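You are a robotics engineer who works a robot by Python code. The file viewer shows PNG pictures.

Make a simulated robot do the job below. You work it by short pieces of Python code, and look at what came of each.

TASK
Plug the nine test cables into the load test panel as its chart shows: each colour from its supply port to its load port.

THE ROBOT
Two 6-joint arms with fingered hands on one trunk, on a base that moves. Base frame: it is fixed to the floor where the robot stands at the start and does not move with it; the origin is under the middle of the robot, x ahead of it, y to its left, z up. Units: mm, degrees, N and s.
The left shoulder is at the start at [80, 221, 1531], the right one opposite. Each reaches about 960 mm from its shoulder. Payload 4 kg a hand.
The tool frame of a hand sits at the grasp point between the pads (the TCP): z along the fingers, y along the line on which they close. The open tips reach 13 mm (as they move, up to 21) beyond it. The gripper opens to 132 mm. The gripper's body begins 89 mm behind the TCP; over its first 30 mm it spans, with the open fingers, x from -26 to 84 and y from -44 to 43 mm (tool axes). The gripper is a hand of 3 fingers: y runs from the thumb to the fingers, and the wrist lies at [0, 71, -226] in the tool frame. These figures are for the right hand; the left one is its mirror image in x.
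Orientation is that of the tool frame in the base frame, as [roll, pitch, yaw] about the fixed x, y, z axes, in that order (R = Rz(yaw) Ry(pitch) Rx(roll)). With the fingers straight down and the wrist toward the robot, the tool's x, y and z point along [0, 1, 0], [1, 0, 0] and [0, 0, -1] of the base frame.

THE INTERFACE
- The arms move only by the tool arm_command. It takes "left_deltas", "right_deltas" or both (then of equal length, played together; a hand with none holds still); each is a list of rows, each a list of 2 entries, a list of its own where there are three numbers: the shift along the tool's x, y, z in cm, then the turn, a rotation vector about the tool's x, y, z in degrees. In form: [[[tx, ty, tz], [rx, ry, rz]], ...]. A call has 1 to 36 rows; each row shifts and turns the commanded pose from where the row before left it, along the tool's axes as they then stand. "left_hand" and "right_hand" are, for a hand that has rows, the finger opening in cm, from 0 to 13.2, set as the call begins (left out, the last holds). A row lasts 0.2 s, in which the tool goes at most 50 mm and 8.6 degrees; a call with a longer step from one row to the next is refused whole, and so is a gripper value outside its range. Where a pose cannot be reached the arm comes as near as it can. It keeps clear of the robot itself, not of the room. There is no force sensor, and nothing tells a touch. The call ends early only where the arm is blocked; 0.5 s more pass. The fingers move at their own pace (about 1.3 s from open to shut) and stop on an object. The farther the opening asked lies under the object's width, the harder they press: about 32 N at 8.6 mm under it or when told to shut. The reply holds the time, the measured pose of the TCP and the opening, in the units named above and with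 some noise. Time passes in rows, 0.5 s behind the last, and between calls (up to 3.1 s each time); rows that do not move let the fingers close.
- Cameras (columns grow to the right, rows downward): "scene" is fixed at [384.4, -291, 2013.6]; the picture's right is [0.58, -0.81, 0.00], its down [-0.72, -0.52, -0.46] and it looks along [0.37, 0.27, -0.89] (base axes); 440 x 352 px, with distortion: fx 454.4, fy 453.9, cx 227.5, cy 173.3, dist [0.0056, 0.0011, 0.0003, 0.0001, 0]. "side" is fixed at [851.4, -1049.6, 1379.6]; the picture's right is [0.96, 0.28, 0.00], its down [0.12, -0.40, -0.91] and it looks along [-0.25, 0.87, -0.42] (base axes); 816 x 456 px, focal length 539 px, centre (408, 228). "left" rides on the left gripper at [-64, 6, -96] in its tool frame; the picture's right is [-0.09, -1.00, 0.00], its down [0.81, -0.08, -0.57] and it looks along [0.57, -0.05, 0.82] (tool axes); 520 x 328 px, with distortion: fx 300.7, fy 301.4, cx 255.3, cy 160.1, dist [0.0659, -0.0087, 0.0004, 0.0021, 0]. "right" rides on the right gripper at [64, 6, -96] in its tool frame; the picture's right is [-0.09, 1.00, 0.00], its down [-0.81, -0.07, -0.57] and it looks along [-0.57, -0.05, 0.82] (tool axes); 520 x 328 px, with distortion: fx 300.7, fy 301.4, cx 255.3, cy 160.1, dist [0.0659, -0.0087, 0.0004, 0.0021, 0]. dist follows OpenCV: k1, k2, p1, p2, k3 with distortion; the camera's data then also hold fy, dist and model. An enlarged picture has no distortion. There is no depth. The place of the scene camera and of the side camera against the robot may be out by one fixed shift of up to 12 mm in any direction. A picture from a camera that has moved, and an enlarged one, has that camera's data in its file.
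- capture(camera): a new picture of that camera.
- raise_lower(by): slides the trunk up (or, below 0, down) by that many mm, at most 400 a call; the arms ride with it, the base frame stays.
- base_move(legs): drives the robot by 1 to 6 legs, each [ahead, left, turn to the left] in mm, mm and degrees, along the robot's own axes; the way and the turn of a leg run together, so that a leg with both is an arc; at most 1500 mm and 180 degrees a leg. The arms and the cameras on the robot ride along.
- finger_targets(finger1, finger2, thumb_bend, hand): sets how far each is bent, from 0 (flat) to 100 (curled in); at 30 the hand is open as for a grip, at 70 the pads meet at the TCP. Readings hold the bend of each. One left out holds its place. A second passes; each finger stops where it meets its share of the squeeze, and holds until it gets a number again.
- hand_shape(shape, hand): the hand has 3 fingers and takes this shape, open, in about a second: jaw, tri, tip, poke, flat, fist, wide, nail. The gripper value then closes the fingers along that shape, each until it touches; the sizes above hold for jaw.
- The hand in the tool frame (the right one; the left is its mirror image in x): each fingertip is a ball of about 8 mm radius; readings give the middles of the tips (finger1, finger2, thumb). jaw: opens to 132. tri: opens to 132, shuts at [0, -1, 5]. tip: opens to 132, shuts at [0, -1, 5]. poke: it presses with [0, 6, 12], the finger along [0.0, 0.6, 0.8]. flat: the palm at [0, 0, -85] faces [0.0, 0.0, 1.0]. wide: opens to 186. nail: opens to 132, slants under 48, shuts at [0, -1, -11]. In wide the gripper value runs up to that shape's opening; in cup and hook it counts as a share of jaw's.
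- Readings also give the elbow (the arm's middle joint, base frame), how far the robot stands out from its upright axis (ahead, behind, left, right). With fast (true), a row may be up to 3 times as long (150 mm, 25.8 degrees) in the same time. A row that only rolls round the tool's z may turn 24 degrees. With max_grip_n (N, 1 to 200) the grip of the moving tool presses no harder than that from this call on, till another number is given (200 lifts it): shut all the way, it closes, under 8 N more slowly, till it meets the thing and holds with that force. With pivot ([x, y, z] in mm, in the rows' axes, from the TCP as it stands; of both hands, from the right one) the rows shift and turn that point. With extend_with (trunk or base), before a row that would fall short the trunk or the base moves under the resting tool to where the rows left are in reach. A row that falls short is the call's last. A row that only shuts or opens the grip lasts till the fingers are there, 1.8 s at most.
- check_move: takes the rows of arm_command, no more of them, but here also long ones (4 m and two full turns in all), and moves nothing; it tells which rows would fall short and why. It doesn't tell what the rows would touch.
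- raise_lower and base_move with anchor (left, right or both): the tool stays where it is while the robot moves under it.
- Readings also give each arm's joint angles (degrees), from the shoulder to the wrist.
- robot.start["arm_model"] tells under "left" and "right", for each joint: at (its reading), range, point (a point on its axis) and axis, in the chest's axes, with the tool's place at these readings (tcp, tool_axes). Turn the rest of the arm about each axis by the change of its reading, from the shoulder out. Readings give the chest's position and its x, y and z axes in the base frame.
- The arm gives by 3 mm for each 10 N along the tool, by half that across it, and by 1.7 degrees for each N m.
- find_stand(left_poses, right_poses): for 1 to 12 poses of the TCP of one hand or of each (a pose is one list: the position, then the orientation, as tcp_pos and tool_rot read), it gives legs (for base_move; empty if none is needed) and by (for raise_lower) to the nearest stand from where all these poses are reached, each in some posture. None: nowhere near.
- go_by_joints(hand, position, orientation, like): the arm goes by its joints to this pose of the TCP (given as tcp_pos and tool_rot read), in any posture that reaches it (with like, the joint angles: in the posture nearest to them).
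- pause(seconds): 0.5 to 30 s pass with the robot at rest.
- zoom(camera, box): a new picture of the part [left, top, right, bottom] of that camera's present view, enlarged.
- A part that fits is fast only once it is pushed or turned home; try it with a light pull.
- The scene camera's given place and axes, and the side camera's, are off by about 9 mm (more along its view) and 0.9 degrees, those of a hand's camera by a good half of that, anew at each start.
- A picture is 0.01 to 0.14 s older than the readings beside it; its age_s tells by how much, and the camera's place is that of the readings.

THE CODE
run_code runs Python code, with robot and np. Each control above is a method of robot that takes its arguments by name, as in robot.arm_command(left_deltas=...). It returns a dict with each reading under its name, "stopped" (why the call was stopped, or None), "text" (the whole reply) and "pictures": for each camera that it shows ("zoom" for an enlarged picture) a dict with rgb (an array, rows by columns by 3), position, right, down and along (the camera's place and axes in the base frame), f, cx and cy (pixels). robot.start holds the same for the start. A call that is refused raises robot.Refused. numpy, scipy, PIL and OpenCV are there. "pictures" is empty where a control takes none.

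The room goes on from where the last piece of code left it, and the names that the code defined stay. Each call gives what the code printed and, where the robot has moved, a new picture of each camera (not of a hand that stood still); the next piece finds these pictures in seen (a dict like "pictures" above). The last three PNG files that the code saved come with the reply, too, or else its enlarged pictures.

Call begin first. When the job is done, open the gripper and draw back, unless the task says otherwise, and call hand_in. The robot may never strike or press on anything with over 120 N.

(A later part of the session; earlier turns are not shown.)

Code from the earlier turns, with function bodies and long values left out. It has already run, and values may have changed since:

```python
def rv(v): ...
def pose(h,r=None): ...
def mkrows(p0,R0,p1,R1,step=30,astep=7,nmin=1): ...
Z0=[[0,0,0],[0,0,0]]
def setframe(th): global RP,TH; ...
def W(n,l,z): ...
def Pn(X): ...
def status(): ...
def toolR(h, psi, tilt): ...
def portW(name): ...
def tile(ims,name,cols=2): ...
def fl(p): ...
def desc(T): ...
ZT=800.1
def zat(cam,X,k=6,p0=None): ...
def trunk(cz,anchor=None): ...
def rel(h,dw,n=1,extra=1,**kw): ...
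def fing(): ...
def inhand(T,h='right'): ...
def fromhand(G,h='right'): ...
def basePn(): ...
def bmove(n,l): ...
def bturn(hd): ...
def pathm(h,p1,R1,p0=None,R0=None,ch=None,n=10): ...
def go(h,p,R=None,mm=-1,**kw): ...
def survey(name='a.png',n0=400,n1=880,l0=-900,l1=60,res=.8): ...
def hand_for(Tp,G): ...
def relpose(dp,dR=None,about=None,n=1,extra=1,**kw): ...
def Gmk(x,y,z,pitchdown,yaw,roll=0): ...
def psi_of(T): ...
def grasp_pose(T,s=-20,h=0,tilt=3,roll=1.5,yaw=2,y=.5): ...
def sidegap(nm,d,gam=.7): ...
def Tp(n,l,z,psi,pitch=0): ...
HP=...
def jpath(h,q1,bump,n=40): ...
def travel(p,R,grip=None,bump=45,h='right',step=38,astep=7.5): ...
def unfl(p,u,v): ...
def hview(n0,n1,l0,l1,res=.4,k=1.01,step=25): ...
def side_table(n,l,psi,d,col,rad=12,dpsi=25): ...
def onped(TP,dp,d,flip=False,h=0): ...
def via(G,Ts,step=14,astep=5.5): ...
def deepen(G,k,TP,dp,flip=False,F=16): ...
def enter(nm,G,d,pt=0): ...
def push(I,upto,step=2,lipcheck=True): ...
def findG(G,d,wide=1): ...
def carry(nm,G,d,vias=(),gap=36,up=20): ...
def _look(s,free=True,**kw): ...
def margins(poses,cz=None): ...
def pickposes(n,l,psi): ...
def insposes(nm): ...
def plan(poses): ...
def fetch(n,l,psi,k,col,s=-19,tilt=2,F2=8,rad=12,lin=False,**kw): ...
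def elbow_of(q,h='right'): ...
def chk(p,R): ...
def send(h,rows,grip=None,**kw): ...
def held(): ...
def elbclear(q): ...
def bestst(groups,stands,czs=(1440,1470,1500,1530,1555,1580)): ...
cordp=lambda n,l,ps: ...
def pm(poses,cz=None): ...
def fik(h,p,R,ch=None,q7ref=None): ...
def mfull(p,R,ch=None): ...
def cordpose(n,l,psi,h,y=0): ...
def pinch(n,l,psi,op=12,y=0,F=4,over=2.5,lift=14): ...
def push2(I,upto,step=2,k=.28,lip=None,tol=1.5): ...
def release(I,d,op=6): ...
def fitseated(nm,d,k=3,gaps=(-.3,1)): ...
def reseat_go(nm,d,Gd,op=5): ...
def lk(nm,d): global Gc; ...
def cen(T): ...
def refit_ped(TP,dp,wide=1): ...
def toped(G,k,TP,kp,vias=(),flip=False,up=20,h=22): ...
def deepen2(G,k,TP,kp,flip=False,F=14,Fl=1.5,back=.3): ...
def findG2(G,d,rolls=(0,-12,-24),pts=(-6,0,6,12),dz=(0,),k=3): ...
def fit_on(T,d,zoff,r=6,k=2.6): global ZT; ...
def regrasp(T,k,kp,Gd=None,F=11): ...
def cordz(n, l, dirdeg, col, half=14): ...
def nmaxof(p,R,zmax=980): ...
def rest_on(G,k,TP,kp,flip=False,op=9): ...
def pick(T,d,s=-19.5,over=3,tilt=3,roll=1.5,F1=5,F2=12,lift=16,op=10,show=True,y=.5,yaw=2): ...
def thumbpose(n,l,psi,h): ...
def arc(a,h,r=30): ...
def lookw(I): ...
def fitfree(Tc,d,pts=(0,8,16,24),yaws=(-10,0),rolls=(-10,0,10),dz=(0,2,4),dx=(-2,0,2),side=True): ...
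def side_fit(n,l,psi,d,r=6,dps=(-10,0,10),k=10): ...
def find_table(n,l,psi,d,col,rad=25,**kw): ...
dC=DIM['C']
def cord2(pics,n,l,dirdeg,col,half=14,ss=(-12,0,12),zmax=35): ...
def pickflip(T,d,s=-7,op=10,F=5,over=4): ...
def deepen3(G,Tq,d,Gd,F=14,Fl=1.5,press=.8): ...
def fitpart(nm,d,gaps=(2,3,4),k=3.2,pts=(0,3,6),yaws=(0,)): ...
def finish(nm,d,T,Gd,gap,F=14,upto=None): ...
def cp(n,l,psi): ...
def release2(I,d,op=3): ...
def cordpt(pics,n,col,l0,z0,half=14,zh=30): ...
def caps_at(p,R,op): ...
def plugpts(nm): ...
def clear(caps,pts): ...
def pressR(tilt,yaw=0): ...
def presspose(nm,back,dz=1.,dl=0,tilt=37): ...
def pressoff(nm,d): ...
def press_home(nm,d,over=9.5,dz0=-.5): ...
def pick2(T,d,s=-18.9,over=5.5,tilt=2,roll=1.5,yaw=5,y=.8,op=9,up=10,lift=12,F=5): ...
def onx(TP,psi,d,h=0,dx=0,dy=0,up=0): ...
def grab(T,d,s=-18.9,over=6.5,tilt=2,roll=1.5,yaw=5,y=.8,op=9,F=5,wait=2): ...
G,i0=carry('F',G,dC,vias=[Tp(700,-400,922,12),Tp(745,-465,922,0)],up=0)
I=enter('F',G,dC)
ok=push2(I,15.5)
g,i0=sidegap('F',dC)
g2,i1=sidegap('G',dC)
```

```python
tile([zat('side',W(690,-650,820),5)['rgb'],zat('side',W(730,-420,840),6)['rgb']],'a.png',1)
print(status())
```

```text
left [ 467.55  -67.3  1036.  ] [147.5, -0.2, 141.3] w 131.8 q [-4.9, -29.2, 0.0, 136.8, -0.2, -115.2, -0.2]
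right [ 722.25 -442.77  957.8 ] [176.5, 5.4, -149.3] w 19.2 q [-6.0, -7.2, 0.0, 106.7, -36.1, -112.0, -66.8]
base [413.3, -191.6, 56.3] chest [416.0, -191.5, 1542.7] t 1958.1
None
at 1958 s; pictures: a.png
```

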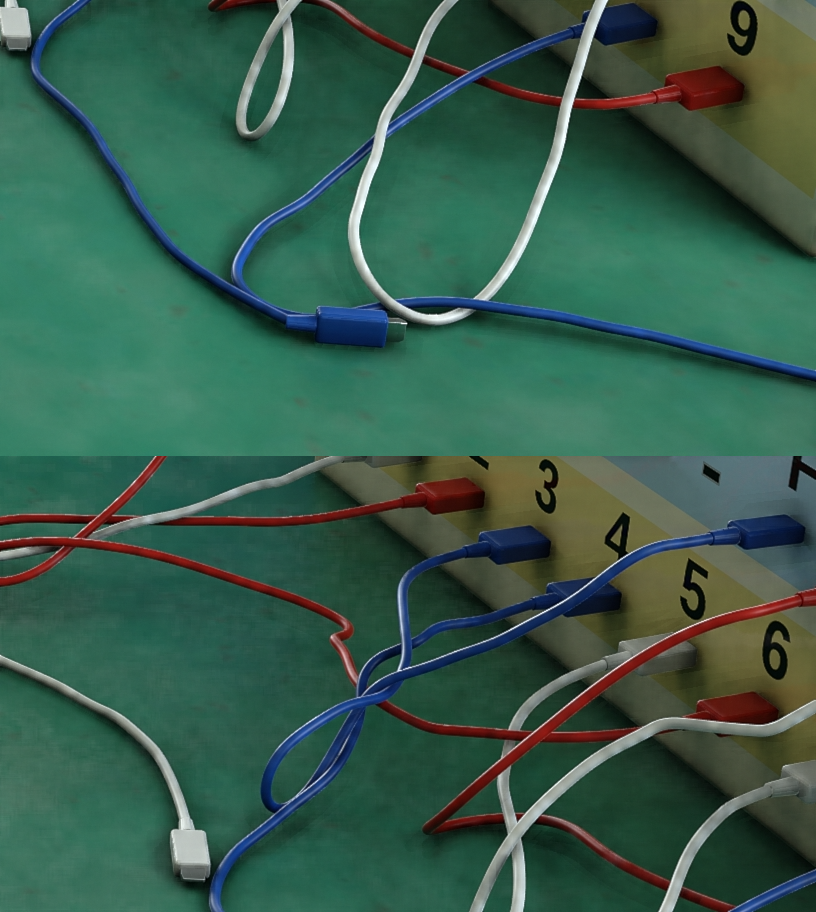

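```python
gr={'B2C':[pickposes(801,-768,-95)],'m1':[pickposes(700,-800,-130)],'m2':[pickposes(600,-750,-165)],'m3':[pickposes(570,-720,-185)],'B3C':[pickposes(645,-670,-10)],'B3m':[pickposes(590,-730,-45)],'E':[insposes('E')]}
bestst(gr,[(247.6,-382.4,24),(255,-435,7.5),(255,-470,0),(255,-500,0),(270,-470,10),(255,-500,15),(255,-470,-10)])
```

```text
(247.6, -382.4, 24) B2C -1@1500/0 | m1 1@1555/0 | m2 4@1580/0 | m3 5@1580/0 | B3C -3@1580/0 | B3m -8@1580/0 | E 15@1580/0
(255, -435, 7.5) B2C -1@1500/0 | m1 1@1555/0 | m2 9@1580/0 | m3 -3@1580/0 | B3C 23@1555/0 | B3m 16@1580/0 | E 11@1555/0
(255, -470, 0) B2C -5@1470/0 | m1 3@1555/0 | m2 14@1580/0 | m3 8@1580/0 | B3C 19@1555/0 | B3m 12@1580/0 | E 8@1530/0
(255, -500, 0) B2C -6@1470/0 | m1 3@1555/0 | m2 16@1580/0 | m3 10@1580/0 | B3C 16@1555/0 | B3m 9@1580/0 | E 5@1500/0
(270, -470, 10) B2C 1@1530/0 | m1 4@1580/0 | m2 7@1580/0 | m3 -18@1580/0 | B3C 23@1580/0 | B3m 14@1580/0 | E 10@1580/0
(255, -500, 15) B2C 0@1530/0 | m1 4@1580/0 | m2 1@1580/0 | m3 -24@1580/0 | B3C 21@1580/0 | B3m 12@1580/0 | E 8@1580/0
(255, -470, -10) B2C -5@1440/0 | m1 2@1530/0 | m2 16@1580/0 | m3 21@1580/0 | B3C 12@1500/0 | B3m 11@1580/0 | E 5@1470/0
at 1958 s; pictures: none, as the robot has not moved
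```

```python
go('right',W(690,-440,985),toolR('right',0,2),step=25)
bturn(3); bmove(268,-470); print(status())
gr={'B2C':[pickposes(801,-768,-95)],'B2Cf':[pickposes(801,-768,85)],'m1':[pickposes(700,-800,-130)],'m2':[pickposes(600,-750,-165)],'m3':[pickposes(570,-720,-185)],'B3C':[pickposes(645,-670,-10)],'B3m':[pickposes(590,-700,-40)],'E':[insposes('E')]}
bestst(gr,[tuple(basePn())])
```

```text
Traceback (most recent call last):
  File "code353", line 1, in <module>
    go('right',W(690,-440,985),toolR('right',0,2),step=25)
    ~~^^^^^^^^^^^^^^^^^^^^^^^^^^^^^^^^^^^^^^^^^^^^^^^^^^^^
  File "code33", line 12, in go
    if m<mm: raise RuntimeError('UNREACHABLE margin %.1f q %s'%(m,q.round()))
             ^^^^^^^^^^^^^^^^^^^^^^^^^^^^^^^^^^^^^^^^^^^^^^^^^^^^^^^^^^^^^^^^
RuntimeError: UNREACHABLE margin -5.5 q [ -10.   -8.    0.  111.  -39. -121.  -71.]
at 1958 s; pictures: none, as the robot has not moved
```

```python
bturn(3); bmove(268,-470); print(status())
gr={'B2C':[pickposes(801,-768,-95)],'B2Cf':[pickposes(801,-768,85)],'m1':[pickposes(700,-800,-130)],'m2':[pickposes(600,-750,-165)],'m3':[pickposes(570,-720,-185)],'B3C':[pickposes(645,-670,-10)],'B3m':[pickposes(590,-700,-40)],'E':[insposes('E')]}
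bestst(gr,[tuple(basePn())])
```

```text
base [ 247.06 -381.77    2.6 ]
base [ 267.31 -472.16    2.6 ]
left [ 587.23 -255.76 1036.7 ] [147.5, -0.1, 120.0] w 131.8 q [-4.9, -29.2, 0.0, 136.8, -0.2, -115.2, -0.2]
right [ 688.76 -698.8   956.8 ] [176.5, 5.4, -170.7] w 19.2 q [-5.9, -7.2, 0.0, 106.7, -36.1, -112.0, -66.9]
base [477.8, -257.1, 34.8] chest [478.4, -254.0, 1542.7] t 1961.6
None
(np.float64(267.3086041979654), np.float64(-472.16454771799147), np.float64(2.5999999999999943)) B2C -2@1500/0 | B2Cf 5@1580/0 | m1 4@1580/0 | m2 13@1580/0 | m3 0@1580/0 | B3C 20@1580/0 | B3m 11@1580/0 | E 8@1555/0
at 1962 s; pictures: scene, right, left, side
```

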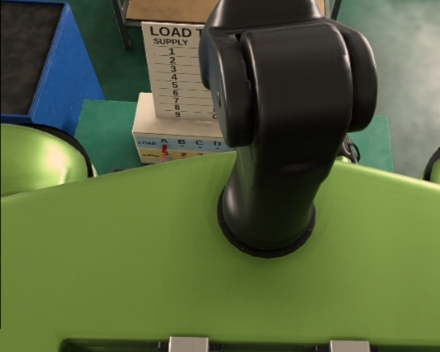

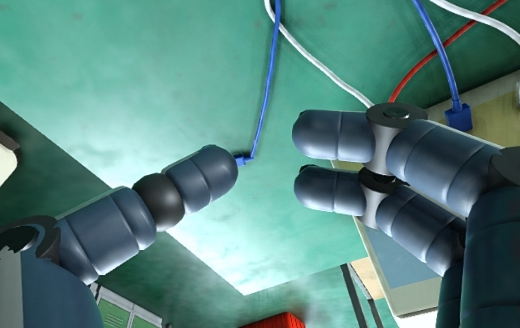

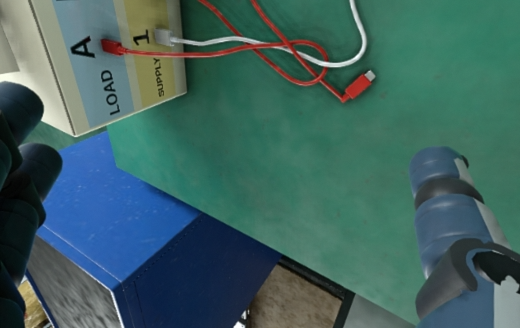

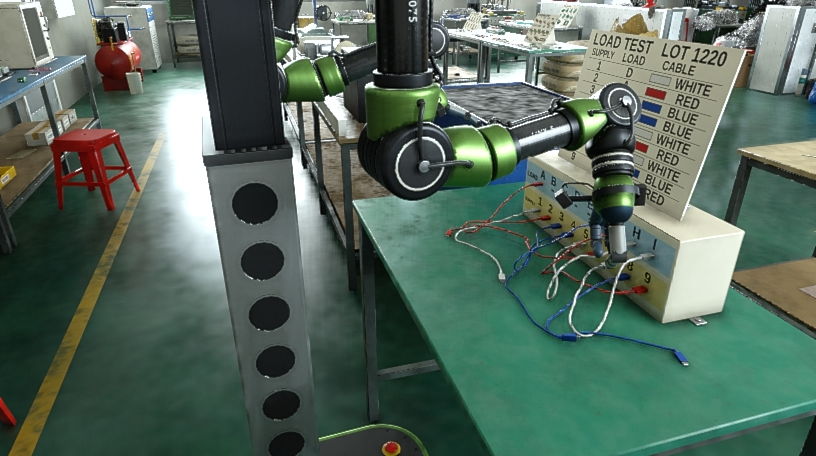

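```python
go('right',W(640,-690,900),toolR('right',-12,2),step=20,grip=24)
trunk(1575)
go('right',W(636,-672,848),toolR('right',-12,2),step=15); send('right',[Z0])
tile([fl(zat('right',W(650,-668,805),1.8)),zat('side',W(650,-668,805),10)['rgb'][64:392,148:668]],'a.png')
tile([hview(560,720,-760,-580,.3)],'b.png',1)
Tc=Tp(662,-675,805,-15)
T,ims=fitfree(Tc,dC,pts=(-5,0,5),yaws=(-10,0,10),rolls=(0,20,40),dz=(-1,1),dx=(-6,-3,0,3,6))
tile(ims,'c.png')
```

```text
hand pos [ 667.63 -675.35  805.29] yaw -15.1 pitch(up+) 3.6 roll 0.7 [0.27] inhand [-29.72   2.92  45.12] rot(roll,pitch,yaw in plug axes) [ 0.66 -1.76 -2.96]
side pos [ 663.98 -680.09  805.33] yaw -26.6 pitch(up+) 7.4 roll -5.6 [0.29] inhand [-27.15  -2.48  45.  ] rot(roll,pitch,yaw in plug axes) [ -6.62  -4.74 -14.76]
at 1966 s; pictures: scene, right, left, side, a.png, b.png, c.png
```

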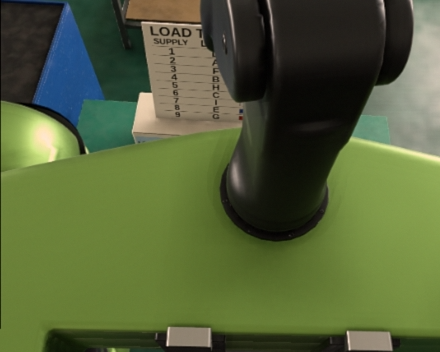

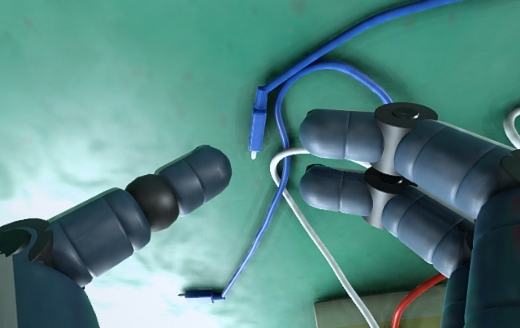

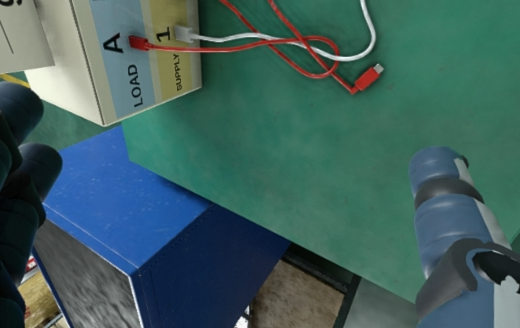

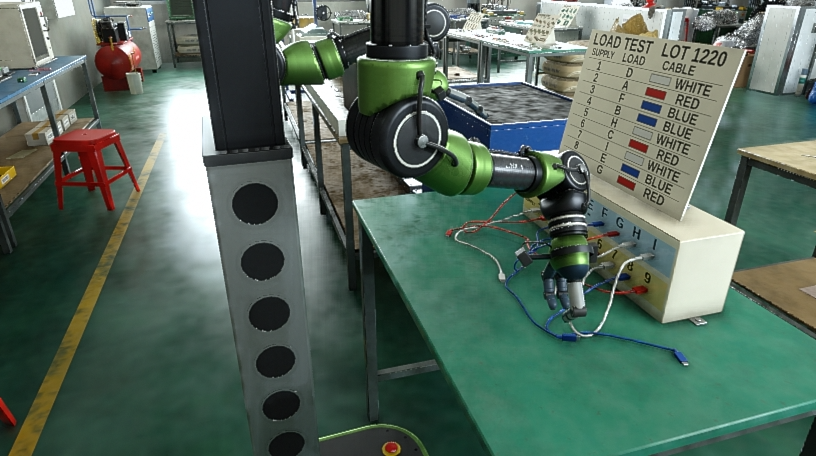

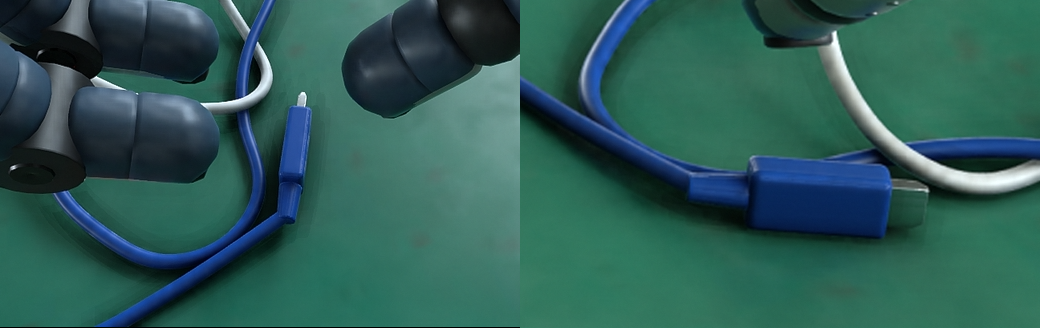

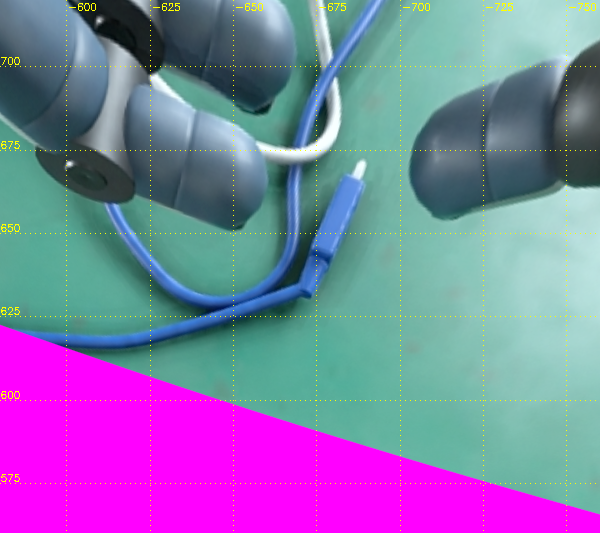

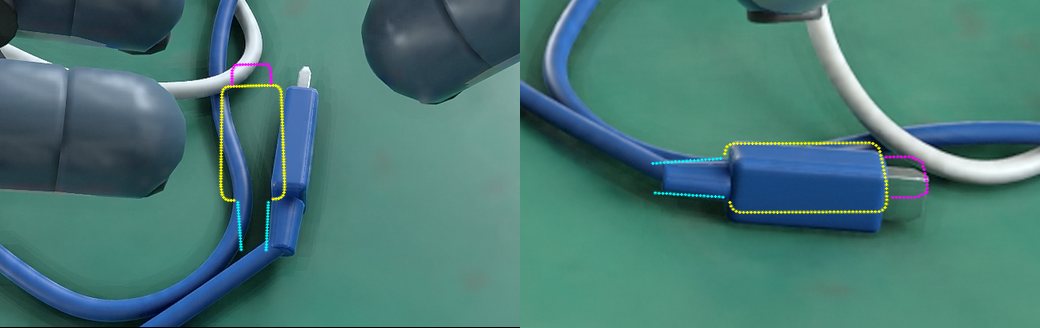

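```python
go('right',W(680,-735,862),toolR('right',-30,2),step=15)
go('right',W(760,-765,858),toolR('right',-50,2),step=15,mm=-6); send('right',[Z0])
print(status())
tile([fl(zat('right',W(800,-768,805),2.2)),zat('side',W(800,-768,805),9)['rgb'][64:392,148:668]],'a.png')
tile([hview(740,850,-830,-700,.25)],'b.png',1)
```

```text
left [ 587.88 -257.35 1069.2 ] [147.5, -0.2, 119.9] w 131.8 q [-4.9, -29.3, 0.0, 136.9, -0.2, -115.2, -0.2]
right [ 760.17 -763.87  858.  ] [179.8, 2.0, 162.4] w 23.3 q [5.8, 15.2, 0.0, 57.1, -27.8, -101.1, -40.9]
base [477.8, -257.2, 34.8] chest [480.6, -256.5, 1576.4] t 1969.7
None
at 1970 s; pictures: scene, right, side, a.png, b.png
```

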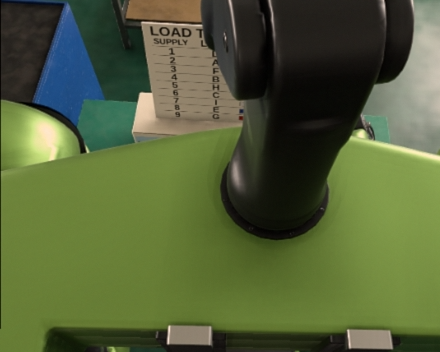

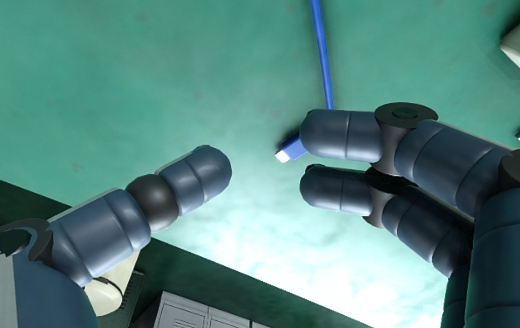

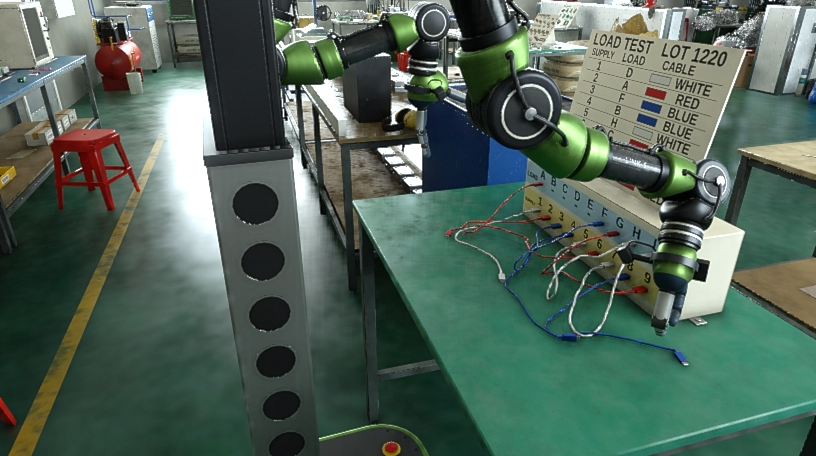

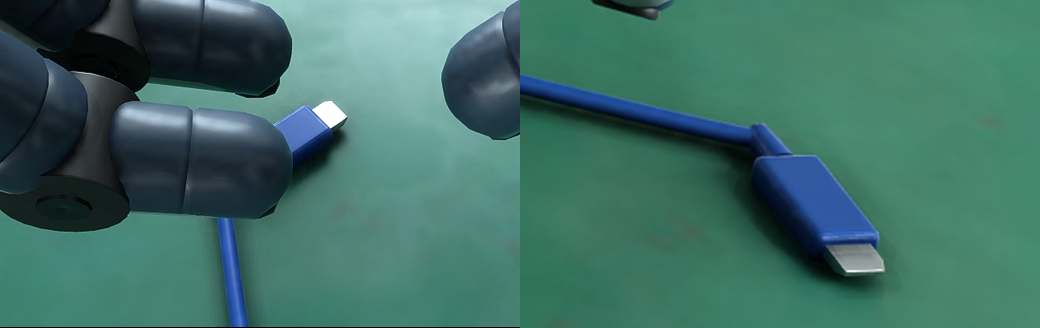

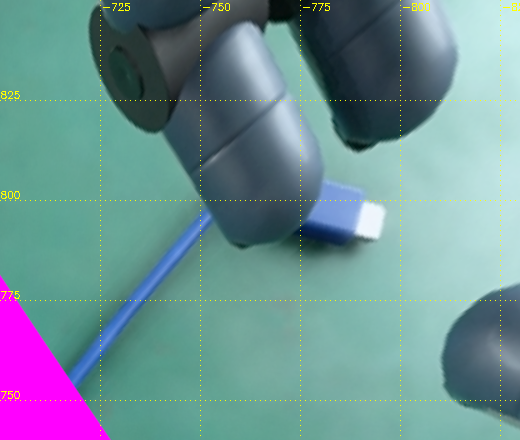

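```python
trunk(1510,'right')
Tc=Tp(796,-788,803.5,-102)
print(pm([grasp_pose(Tc,-19,30,2,1.5,8,0),grasp_pose(Tc,-19,-5,2,1.5,8,0)]))
print(robot.check_move(right_deltas=mkrows(*pose('right'),*grasp_pose(Tc,-19,30,2,1.5,8,0),step=40,astep=8)+mkrows(*grasp_pose(Tc,-19,30,2,1.5,8,0),*grasp_pose(Tc,-19,-5,2,1.5,8,0),step=40))['text'][:600])
```

```text
[4, -7]
every row is in reach
right fingertips at the last pose, as now bent (base frame): [[1100.0, -204.0, 803.0], [1112.0, -225.0, 804.0], [1070.0, -234.0, 805.0]]
at 1971 s; pictures: scene, left, side
```

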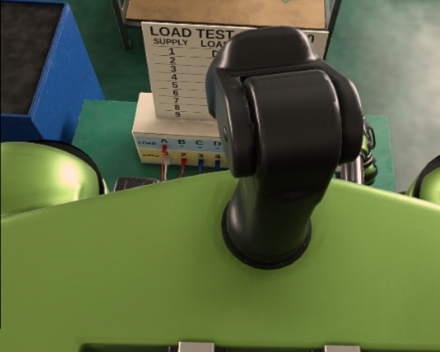

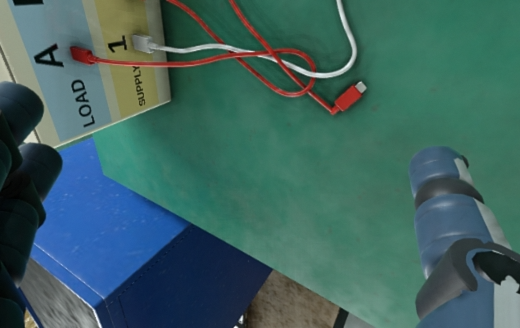

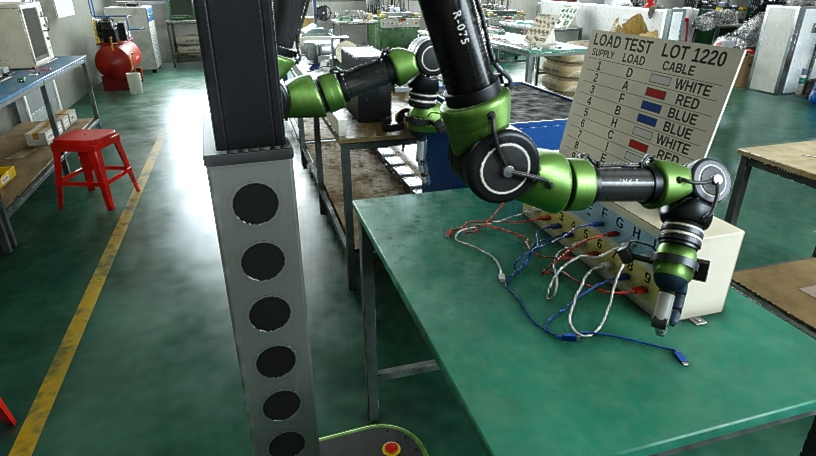

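```python
print(HP.shape, HP.min(0),HP.max(0)); print(HP[HP[:,0]>50].round())
def clr(p,R):
    X=Pn(p+HP@R.T); lo=np.array([836,-692,800]); hi=np.array([1000,-143,976]); d=np.linalg.norm(np.maximum(0,np.maximum(lo-X,X-hi)),axis=1); i=d.argmin(); return round(d[i],1),HP[i].round(),X[i].round()
for yw in (5,12,20):
    for h in (30,-4): print(yw,h,clr(*grasp_pose(Tc,-19,h,2,1.5,yw,0)))
tile([zat('side',pose('right')[0]+[0,0,80],3)['rgb']],'a.png',1)
```

```text
(12, 3) [ -45.  -70. -226.] [84. 71. 15.]
[[ 84.   6. -96.]]
5 30 (np.float64(17.0), array([ 84.,   6., -96.]), array([ 819., -684.,  921.]))
5 -4 (np.float64(17.0), array([ 84.,   6., -96.]), array([ 819., -684.,  887.]))
12 30 (np.float64(27.6), array([ 84.,   6., -96.]), array([ 808., -682.,  921.]))
12 -4 (np.float64(27.6), array([ 84.,   6., -96.]), array([ 808., -682.,  887.]))
20 30 (np.float64(39.8), array([ 84.,   6., -96.]), array([ 796., -682.,  921.]))
20 -4 (np.float64(39.8), array([ 84.,   6., -96.]), array([ 796., -682.,  887.]))
at 1971 s; pictures: a.png
```

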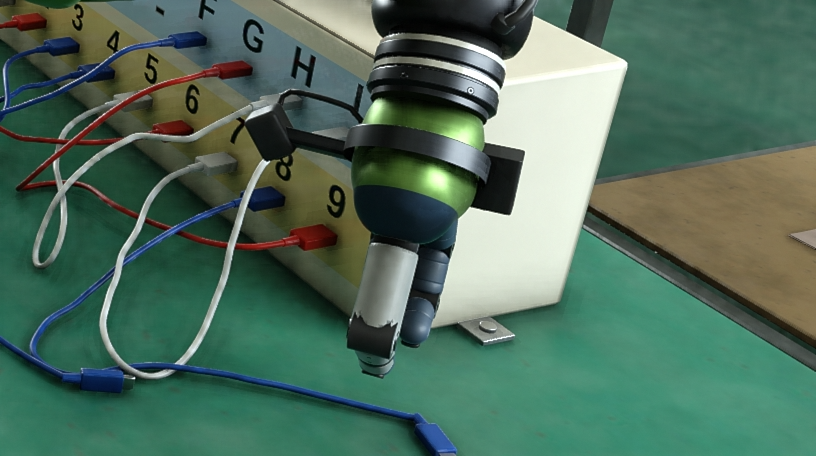

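```python
go('right',*grasp_pose(Tc,-19,26,2,1.5,14,0),step=15,mm=-8); send('right',[Z0])
T,ims=fitfree(Tc,dC,pts=(-12,-6,0),yaws=(-6,0,6),rolls=(-10,0,10),dz=(0,2),dx=(-4,-2,0,2,4))
ims.append(zat('side',pose('right')[0]+[0,0,60],3)['rgb'][64:392,148:668]); ims.append(zat('side',T[0]+T[1]@[-24,0,0],16)['rgb'][64:392,148:668])
tile(ims,'a.png')
```

```text
hand pos [ 795.81 -789.71  802.98] yaw -104.5 pitch(up+) -0.3 roll -0.1 [1.0] inhand [-18.56  -4.93  21.46] rot(roll,pitch,yaw in plug axes) [  1.26   2.58 -16.56]
side pos [ 796.77 -788.89  802.35] yaw -105.1 pitch(up+) 1.3 roll -0.8 [0.86] inhand [-17.75  -3.92  22.03] rot(roll,pitch,yaw in plug axes) [  0.3    1.14 -17.19]
at 1974 s; pictures: scene, right, side, a.png
```

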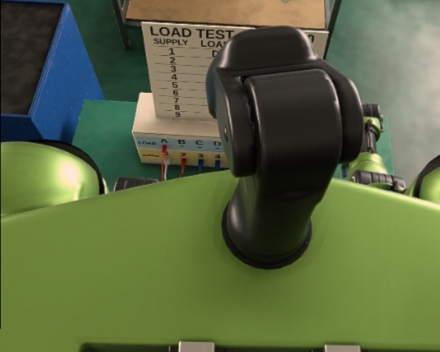

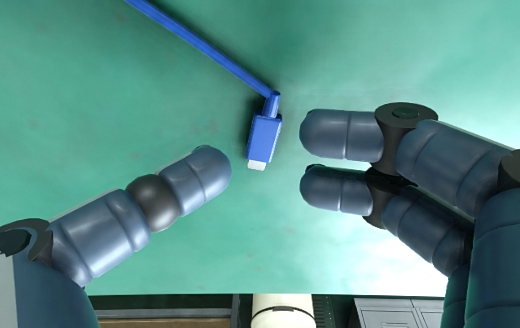

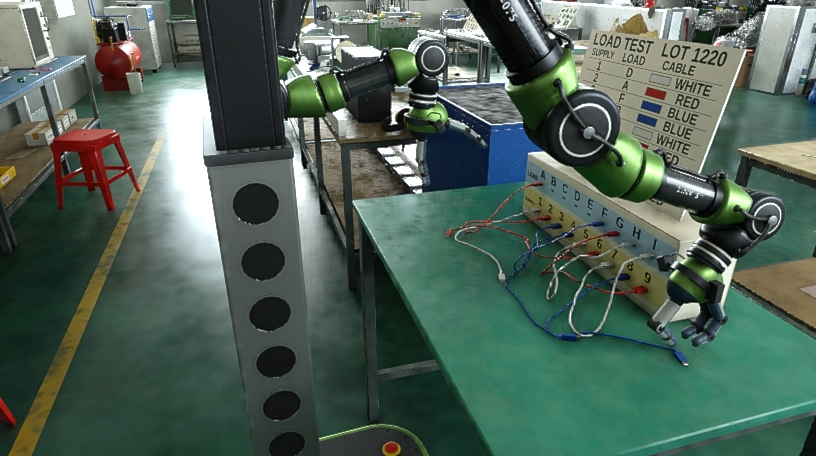

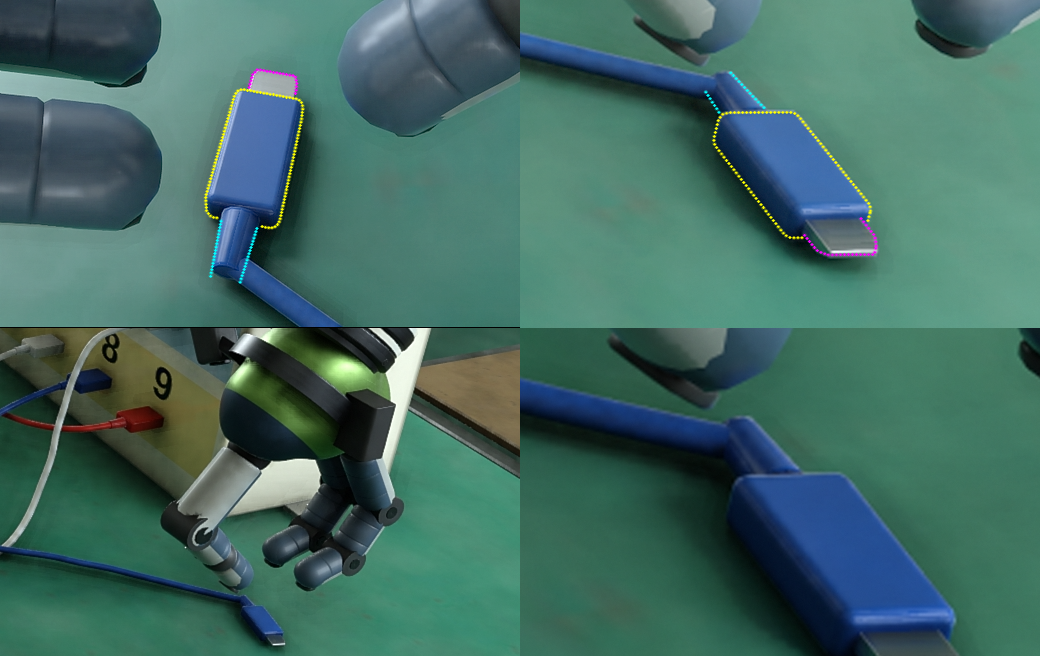

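```python
for st in [tuple(basePn()),(240,-470,2.6),(240,-440,2.6),(240,-440,-10),(240,-400,-10)]:
    print(np.round(st))
    for (n,l) in [(580,-720),(590,-640)]:
        gr={'%d'%ps:[pickposes(n,l,ps)] for ps in (-200,-150,-100,-60,-20,30,70,100,120)}
        print((n,l),end=' '); bestst(gr,[tuple(int(x) for x in st)],czs=(1500,1540,1580))
```

```text
[ 267. -472.    3.]
(580, -720) (267, -472, 2) -200 -1@1580/0 | -150 10@1580/0 | -100 1@1580/0 | -60 6@1580/0 | -20 22@1580/0 | 30 31@1540/0 | 70 9@1540/0 | 100 -8@1580/0 | 120 -12@1580/0
(590, -640) (267, -472, 2) -200 15@1580/0 | -150 17@1580/0 | -100 2@1580/0 | -60 2@1580/0 | -20 13@1580/0 | 30 31@1540/0 | 70 30@1500/0 | 100 -5@1580/0 | 120 23@1500/0
[ 240. -470.    3.]
(580, -720) (240, -470, 2) -200 6@1580/0 | -150 10@1580/0 | -100 1@1580/0 | -60 6@1580/0 | -20 22@1580/0 | 30 29@1500/0 | 70 11@1540/0 | 100 -1@1580/0 | 120 -3@1580/0
(590, -640) (240, -470, 2) -200 17@1580/0 | -150 17@1580/0 | -100 2@1580/0 | -60 3@1580/0 | -20 14@1580/0 | 30 33@1500/0 | 70 30@1500/0 | 100 -2@1580/0 | 120 22@1540/0
[ 240. -440.    3.]
(580, -720) (240, -440, 2) -200 7@1580/0 | -150 8@1580/0 | -100 1@1580/0 | -60 8@1580/0 | -20 23@1580/0 | 30 19@1580/0 | 70 0@1580/0 | 100 -8@1580/0 | 120 -7@1580/0
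(590, -640) (240, -440, 2) -200 13@1580/0 | -150 14@1580/0 | -100 2@1580/0 | -60 4@1580/0 | -20 17@1580/0 | 30 35@1500/0 | 70 26@1500/0 | 100 10@1540/0 | 120 12@1580/0
[ 240 -440  -10]
(580, -720) (240, -440, -10) -200 20@1580/0 | -150 10@1580/0 | -100 2@1580/0 | -60 8@1580/0 | -20 19@1580/0 | 30 32@1500/0 | 70 9@1540/0 | 100 17@1580/0 | 120 16@1580/0
(590, -640) (240, -440, -10) -200 24@1500/0 | -150 16@1580/0 | -100 3@1580/0 | -60 4@1580/0 | -20 11@1540/0 | 30 32@1500/0 | 70 29@1500/0 | 100 6@1580/0 | 120 29@1500/0
[ 240 -400  -10]
(580, -720) (240, -400, -10) -200 22@1540/0 | -150 8@1580/0 | -100 2@1580/0 | -60 10@1580/0 | -20 22@1540/0 | 30 25@1500/0 | 70 -4@1580/0 | 100 13@1580/0 | 120 15@1580/0
(590, -640) (240, -400, -10) -200 21@1540/0 | -150 13@1580/0 | -100 2@1580/0 | -60 6@1580/0 | -20 15@1580/0 | 30 33@1500/0 | 70 21@1500/0 | 100 18@1540/0 | 120 22@1580/0
at 1974 s; pictures: none, as the robot has not moved
```

```python
def grab(T,d,s=-18.9,over=6.5,tilt=2,roll=1.5,yaw=5,y=.8,op=9,F=5,wait=2,mm=-1,G0=None):
    T=(T[0],RP@rv([0,0,psi_of(T)]))
    go('right',*grasp_pose(T,s,16,tilt,roll,yaw,y),grip=d['W']+op,step=15,astep=7,max_grip_n=200,mm=mm); send('right',[Z0])
    T,q,i0=fit_on(T,d,0,r=3)
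    if q<.6: raise RuntimeError('poor fit')
    T=(T[0],RP@rv([0,0,psi_of(T)]))
    go('right',*grasp_pose(T,s,4,tilt,roll,yaw,y),step=8,mm=mm); send('right',[Z0])
    T,q,i0=fit_on(T,d,0,r=3); T=(T[0],RP@rv([0,0,psi_of(T)]))
    p,R=grasp_pose(T,s,-over,tilt,roll,yaw,y); go('right',p,R,step=4,mm=mm); send('right',[Z0])
    T1,q,i1=fit_on(T,d,0,r=3); G=inhand(T1); print('down z',pose('right')[0][2])
    send('right',[Z0],grip=0,max_grip_n=F); send('right',[Z0]*wait)
    G,q,i2=findG(G if abs(yaw)>20 else Gmk(G[0][0],-2.2,G[0][2],1.5,-7,2),d,.8)
    return T1,G,(p,R),[i1,i2]
def slide(G,cmdp,Ts,h=1.5,step=12,astep=5):
    # unload the nails, then move the pinched plug just above the table through the poses Ts
    p0,R0=pose('right'); pc=np.array([p0[0],p0[1],cmdp[0][2]]); p1=p0+[0,0,h+1]; rows=mkrows(pc,R0,p1,R0,step=8); T0=fromhand(G); p,R=p1,R0
    for Tt in Ts:
        dR=rv([0,0,((psi_of(Tt)-psi_of(T0))+180)%360-180]); Rn=dR@R0; pn=Tt[0]-dR@(T0[0]-p0); pn[2]=p1[2]+(Tt[0][2]-ZT-3.25)
        m,q=pathm('right',pn,Rn) if False else (0,0)
        rows+=mkrows(p,R,pn,Rn,step=step,astep=astep); p,R=pn,Rn
    send('right',rows+[Z0]); print(Pn(pose('right')[0]),fing())
T,G,cmdp,ims=grab(T,dC,yaw=12,mm=-10)
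tile(ims,'a.png')
```

```text
on ped pos [ 796.4  -789.99  803.21] yaw -104.5 pitch(up+) -0.3 roll 0.2 [0.91] inhand [-16.11  -3.72  10.78] rot(roll,pitch,yaw in plug axes) [  1.34   2.47 -11.76]
on ped pos [ 796.44 -789.51  803.34] yaw -104.5 pitch(up+) -0.1 roll 0.0 [1.0] inhand [-19.93  -6.15   0.53] rot(roll,pitch,yaw in plug axes) [  1.12   2.34 -11.78]
on ped pos [ 795.11 -791.67  803.42] yaw -104.5 pitch(up+) -0.0 roll -0.1 [0.99] inhand [-19.79  -5.89  -4.36] rot(roll,pitch,yaw in plug axes) [  1.45   1.62 -12.33]
down z 798.4
inhand [-18.52  -4.44  -6.01] rot(roll,pitch,yaw in plug axes) [ 1.74  2.06 -9.79] [0.98] w 9.1 tips [[12.1, 9.9, -12.0], [-12.6, 9.3, -11.3], [-0.6, -13.3, -13.8]]
at 1981 s; pictures: scene, right, side, a.png
```

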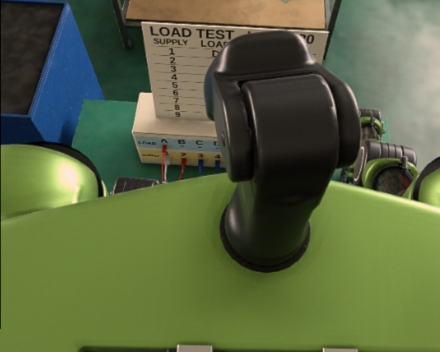

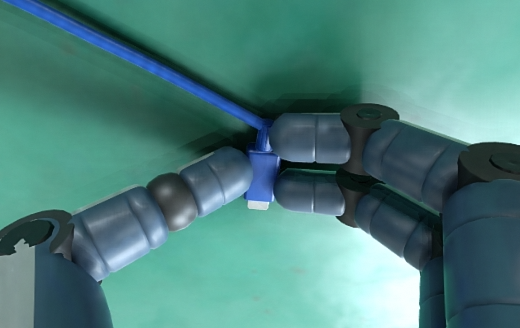

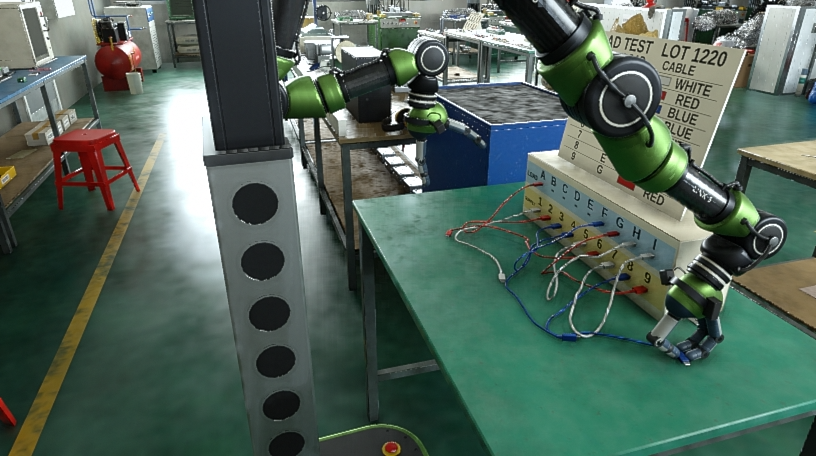

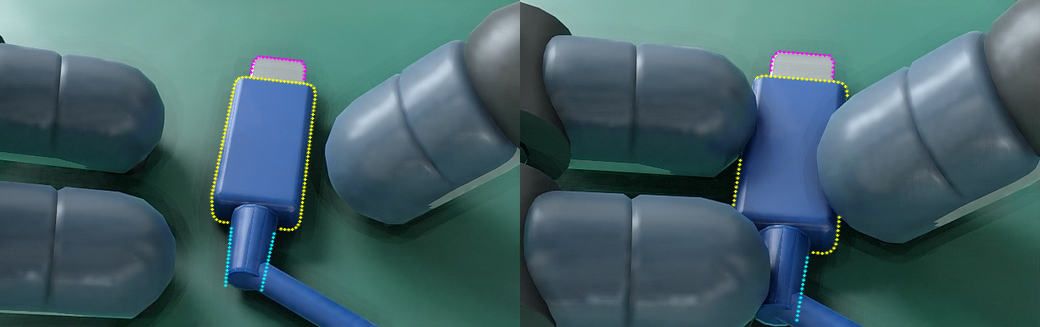

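```python
Ts=[Tp(745,-820,803.35,-130),Tp(680,-820,803.35,-160),Tp(615,-795,803.35,-190)]
ps_=[hand_for(t,G) for t in Ts]
print(pm(ps_),pm(ps_,1545),pm(ps_,1580))
rows=[];p,R=pose('right')
for pn,Rn in ps_: rows+=mkrows(p,R,pn+[0,0,2],Rn,step=30,astep=8); p,R=pn+[0,0,2],Rn
print(len(rows),robot.check_move(right_deltas=rows)['text'][:500])
```

```text
[7, 6, 13] [-8, 13, 18] [-21, 4, 18]
12 every row is in reach
right fingertips at the last pose, as now bent (base frame): [[976.0, -342.0, 807.0], [956.0, -355.0, 806.0], [954.0, -329.0, 810.0]]
at 1981 s; pictures: scene, side
```

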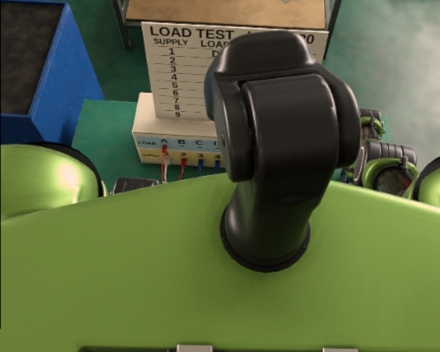

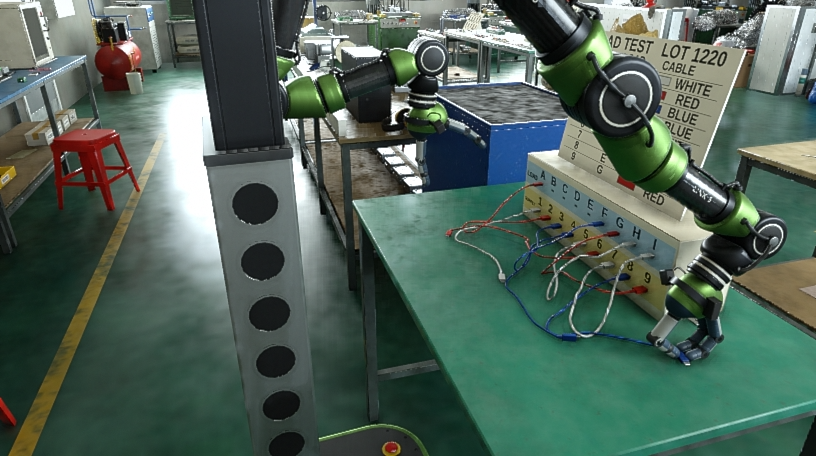

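```python
slide(G,cmdp,Ts,h=1.5,step=13,astep=5)
G,q,i0=findG(G,dC); print(desc(fromhand(G)))
tile([i0],'b.png'); survey('a.png',500,860,-880,-520,.45)
```

```text
[ 630.53 -798.04  799.8 ] w 7.4 tips [[12.4, 10.2, -10.8], [-12.6, 9.3, -11.3], [-0.8, -13.0, -12.9]]
inhand [-18.42  -4.03  -5.09] rot(roll,pitch,yaw in plug axes) [ 2.01  0.5  -9.5 ] [0.93] w 7.4 tips [[12.4, 10.2, -10.8], [-12.6, 9.3, -11.3], [-0.8, -13.0, -12.9]]
pos [ 612.3 -794.1  805.6] yaw 170.4 pitch(up+) 1.4 roll 0.9
at 1986 s; pictures: scene, right, side, b.png, a.png
```

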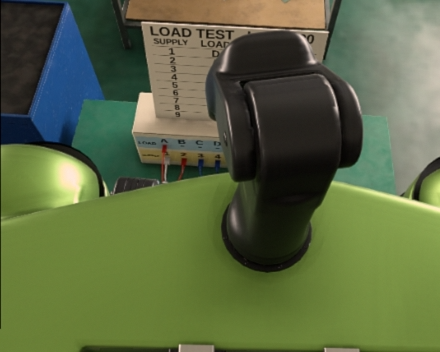

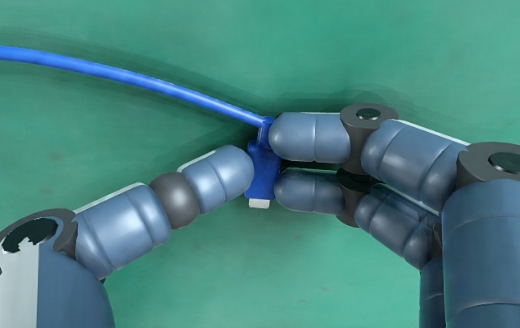

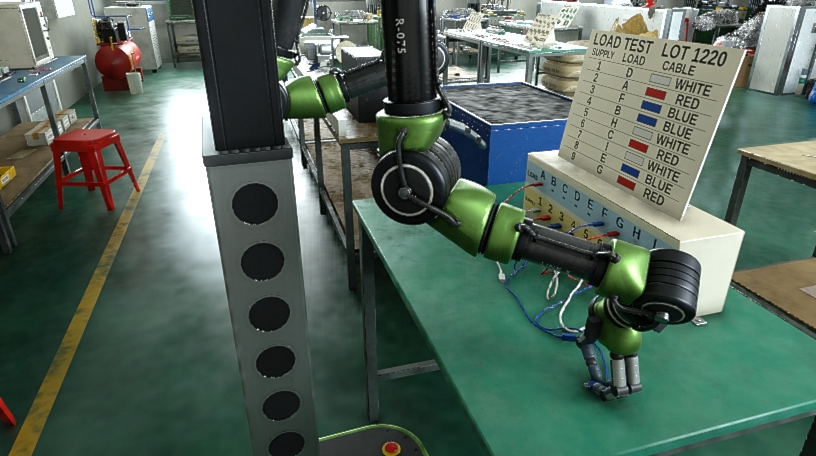

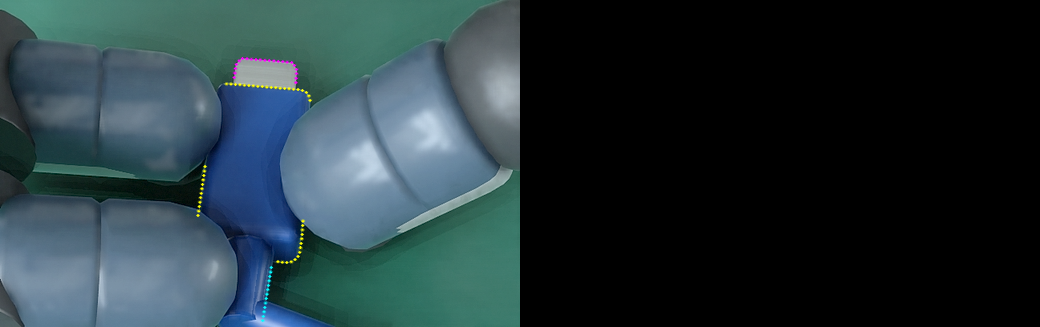

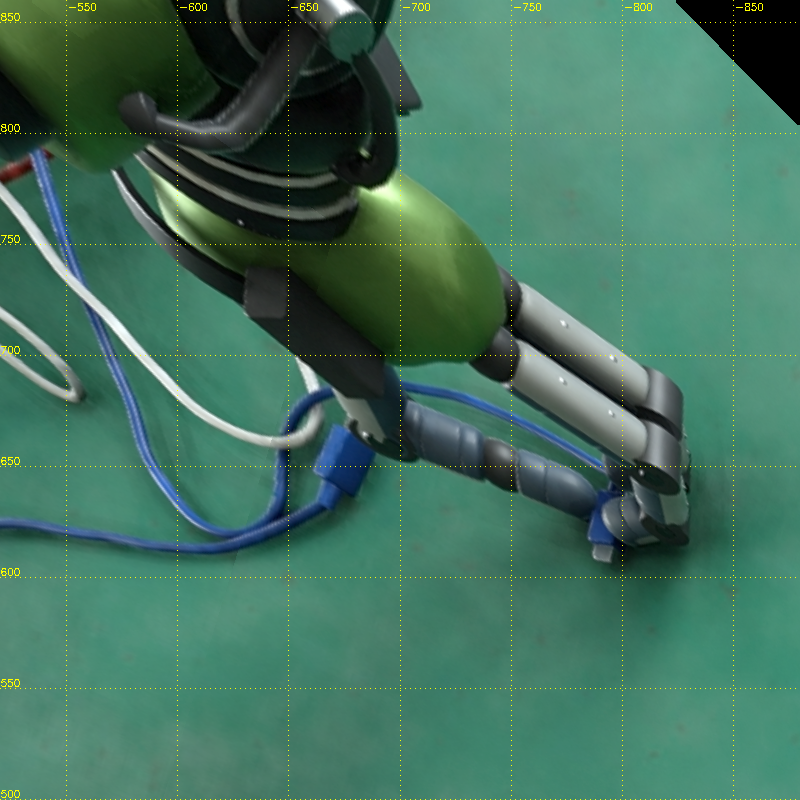

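```python
Tn=fromhand(G); Tt=Tp(560,-805,805.3,-196); dR=rv([0,0,-6]); p0,R0=pose('right'); pn=Tt[0]-dR@(Tn[0]-p0); pn[2]=p0[2]
print(pm([(pn,dR@R0)]))
go('right',pn,dR@R0,step=12); send('right',[Z0])
G,q,i0=findG(G,dC); T=fromhand(G)
rel('right',[0,0,-1.5]); send('right',[Z0]*2,grip=24,max_grip_n=200); rel('right',[0,0,35],n=3)
T,q,i1=fit_on(T,dC,0,r=9); TB2=T
tile([i0,i1],'b.png')
go('right',W(600,-740,870),toolR('right',-150,2),step=20); send('right',[Z0]); print(status())
```

```text
[9]
inhand [-18.56  -3.89  -4.85] rot(roll,pitch,yaw in plug axes) [ 2.37  0.55 -8.88] [0.95] w 7.3 tips [[12.4, 10.2, -10.8], [-12.6, 9.3, -11.3], [-0.8, -13.0, -12.9]]
on ped pos [ 566.76 -811.19  803.35] yaw 179.1 pitch(up+) 0.0 roll 0.0 [0.13] inhand [-11.11  -0.55  29.55] rot(roll,pitch,yaw in plug axes) [1.3  1.85 5.  ]
Traceback (most recent call last):
  File "code364", line 8, in <module>
    go('right',W(600,-740,870),toolR('right',-150,2),step=20); send('right',[Z0]); print(status())
    ~~^^^^^^^^^^^^^^^^^^^^^^^^^^^^^^^^^^^^^^^^^^^^^^^^^^^^^^^
  File "code33", line 12, in go
    if m<mm: raise RuntimeError('UNREACHABLE margin %.1f q %s'%(m,q.round()))
             ^^^^^^^^^^^^^^^^^^^^^^^^^^^^^^^^^^^^^^^^^^^^^^^^^^^^^^^^^^^^^^^^
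RuntimeError: UNREACHABLE margin -5.7 q [  23.  -11.    0.  101.   27. -121.   47.]
at 1991 s; pictures: scene, right, side, b.png
```

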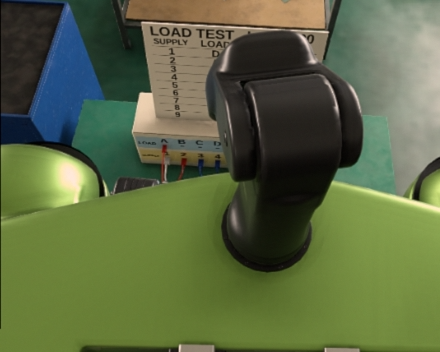

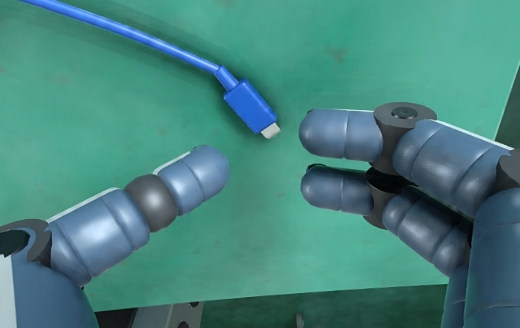

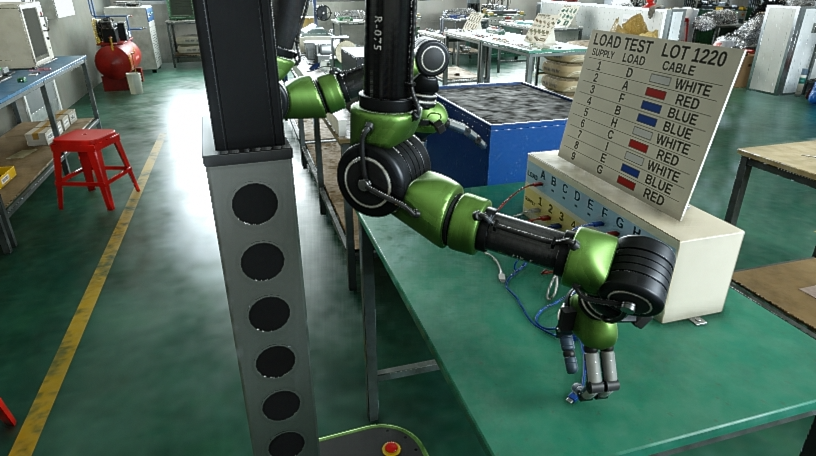

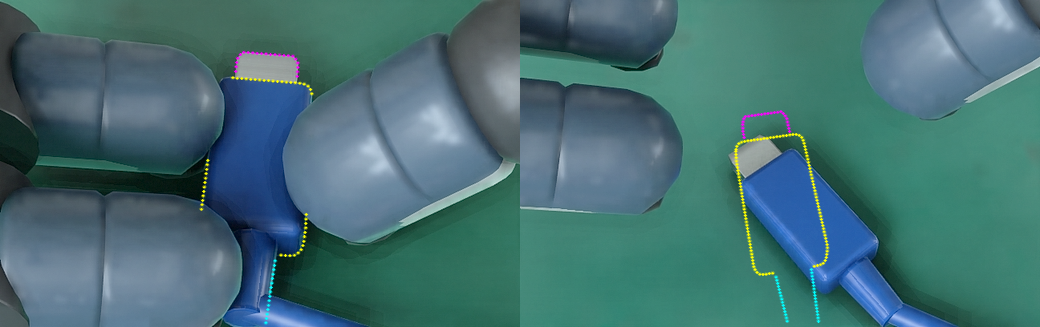

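```python
T,q,i1=fit_on(Tp(569,-808,803.35,-150),dC,0,r=6); TB2=T
trunk(1580)
go('right',W(600,-700,900),toolR('right',-120,2),step=20,mm=-6)
go('right',W(620,-600,900),toolR('right',-40,2),step=20,mm=-6); send('right',[Z0]); print(status())
survey('a.png',480,860,-880,-380,.5)
```

```text
on ped pos [ 570.82 -810.26  803.31] yaw -152.6 pitch(up+) 0.1 roll -0.0 [0.58] inhand [-7.17 -1.89 29.49] rot(roll,pitch,yaw in plug axes) [ 1.74  1.38 33.26]
!! right hand out of reach, approached as far as the arm can: row 6 (row 6: joint 5 at its end (1 is at the shoulder); short by 10.0 mm and 7.0 degrees)
Traceback (most recent call last):
  File "code365", line 3, in <module>
    go('right',W(600,-700,900),toolR('right',-120,2),step=20,mm=-6)
    ~~^^^^^^^^^^^^^^^^^^^^^^^^^^^^^^^^^^^^^^^^^^^^^^^^^^^^^^^^^^^^^
  File "code33", line 13, in go
    return move(h,p,R,**kw)
  File "code4", line 30, in move
    return send(h,mkrows(p0,R0,np.array(p,float),R,step,astep,nmin),grip,**kw)
  File "code106", line 8, in send
    if r.get('stopped') or 'out of reach' in r['text']: raise RuntimeError('STOPPED '+str(r.get('stopped')))
                                                        ^^^^^^^^^^^^^^^^^^^^^^^^^^^^^^^^^^^^^^^^^^^^^^^^^^^^
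RuntimeError: STOPPED None
at 1994 s; pictures: scene, right, left, side, 4235_zoom.png
```

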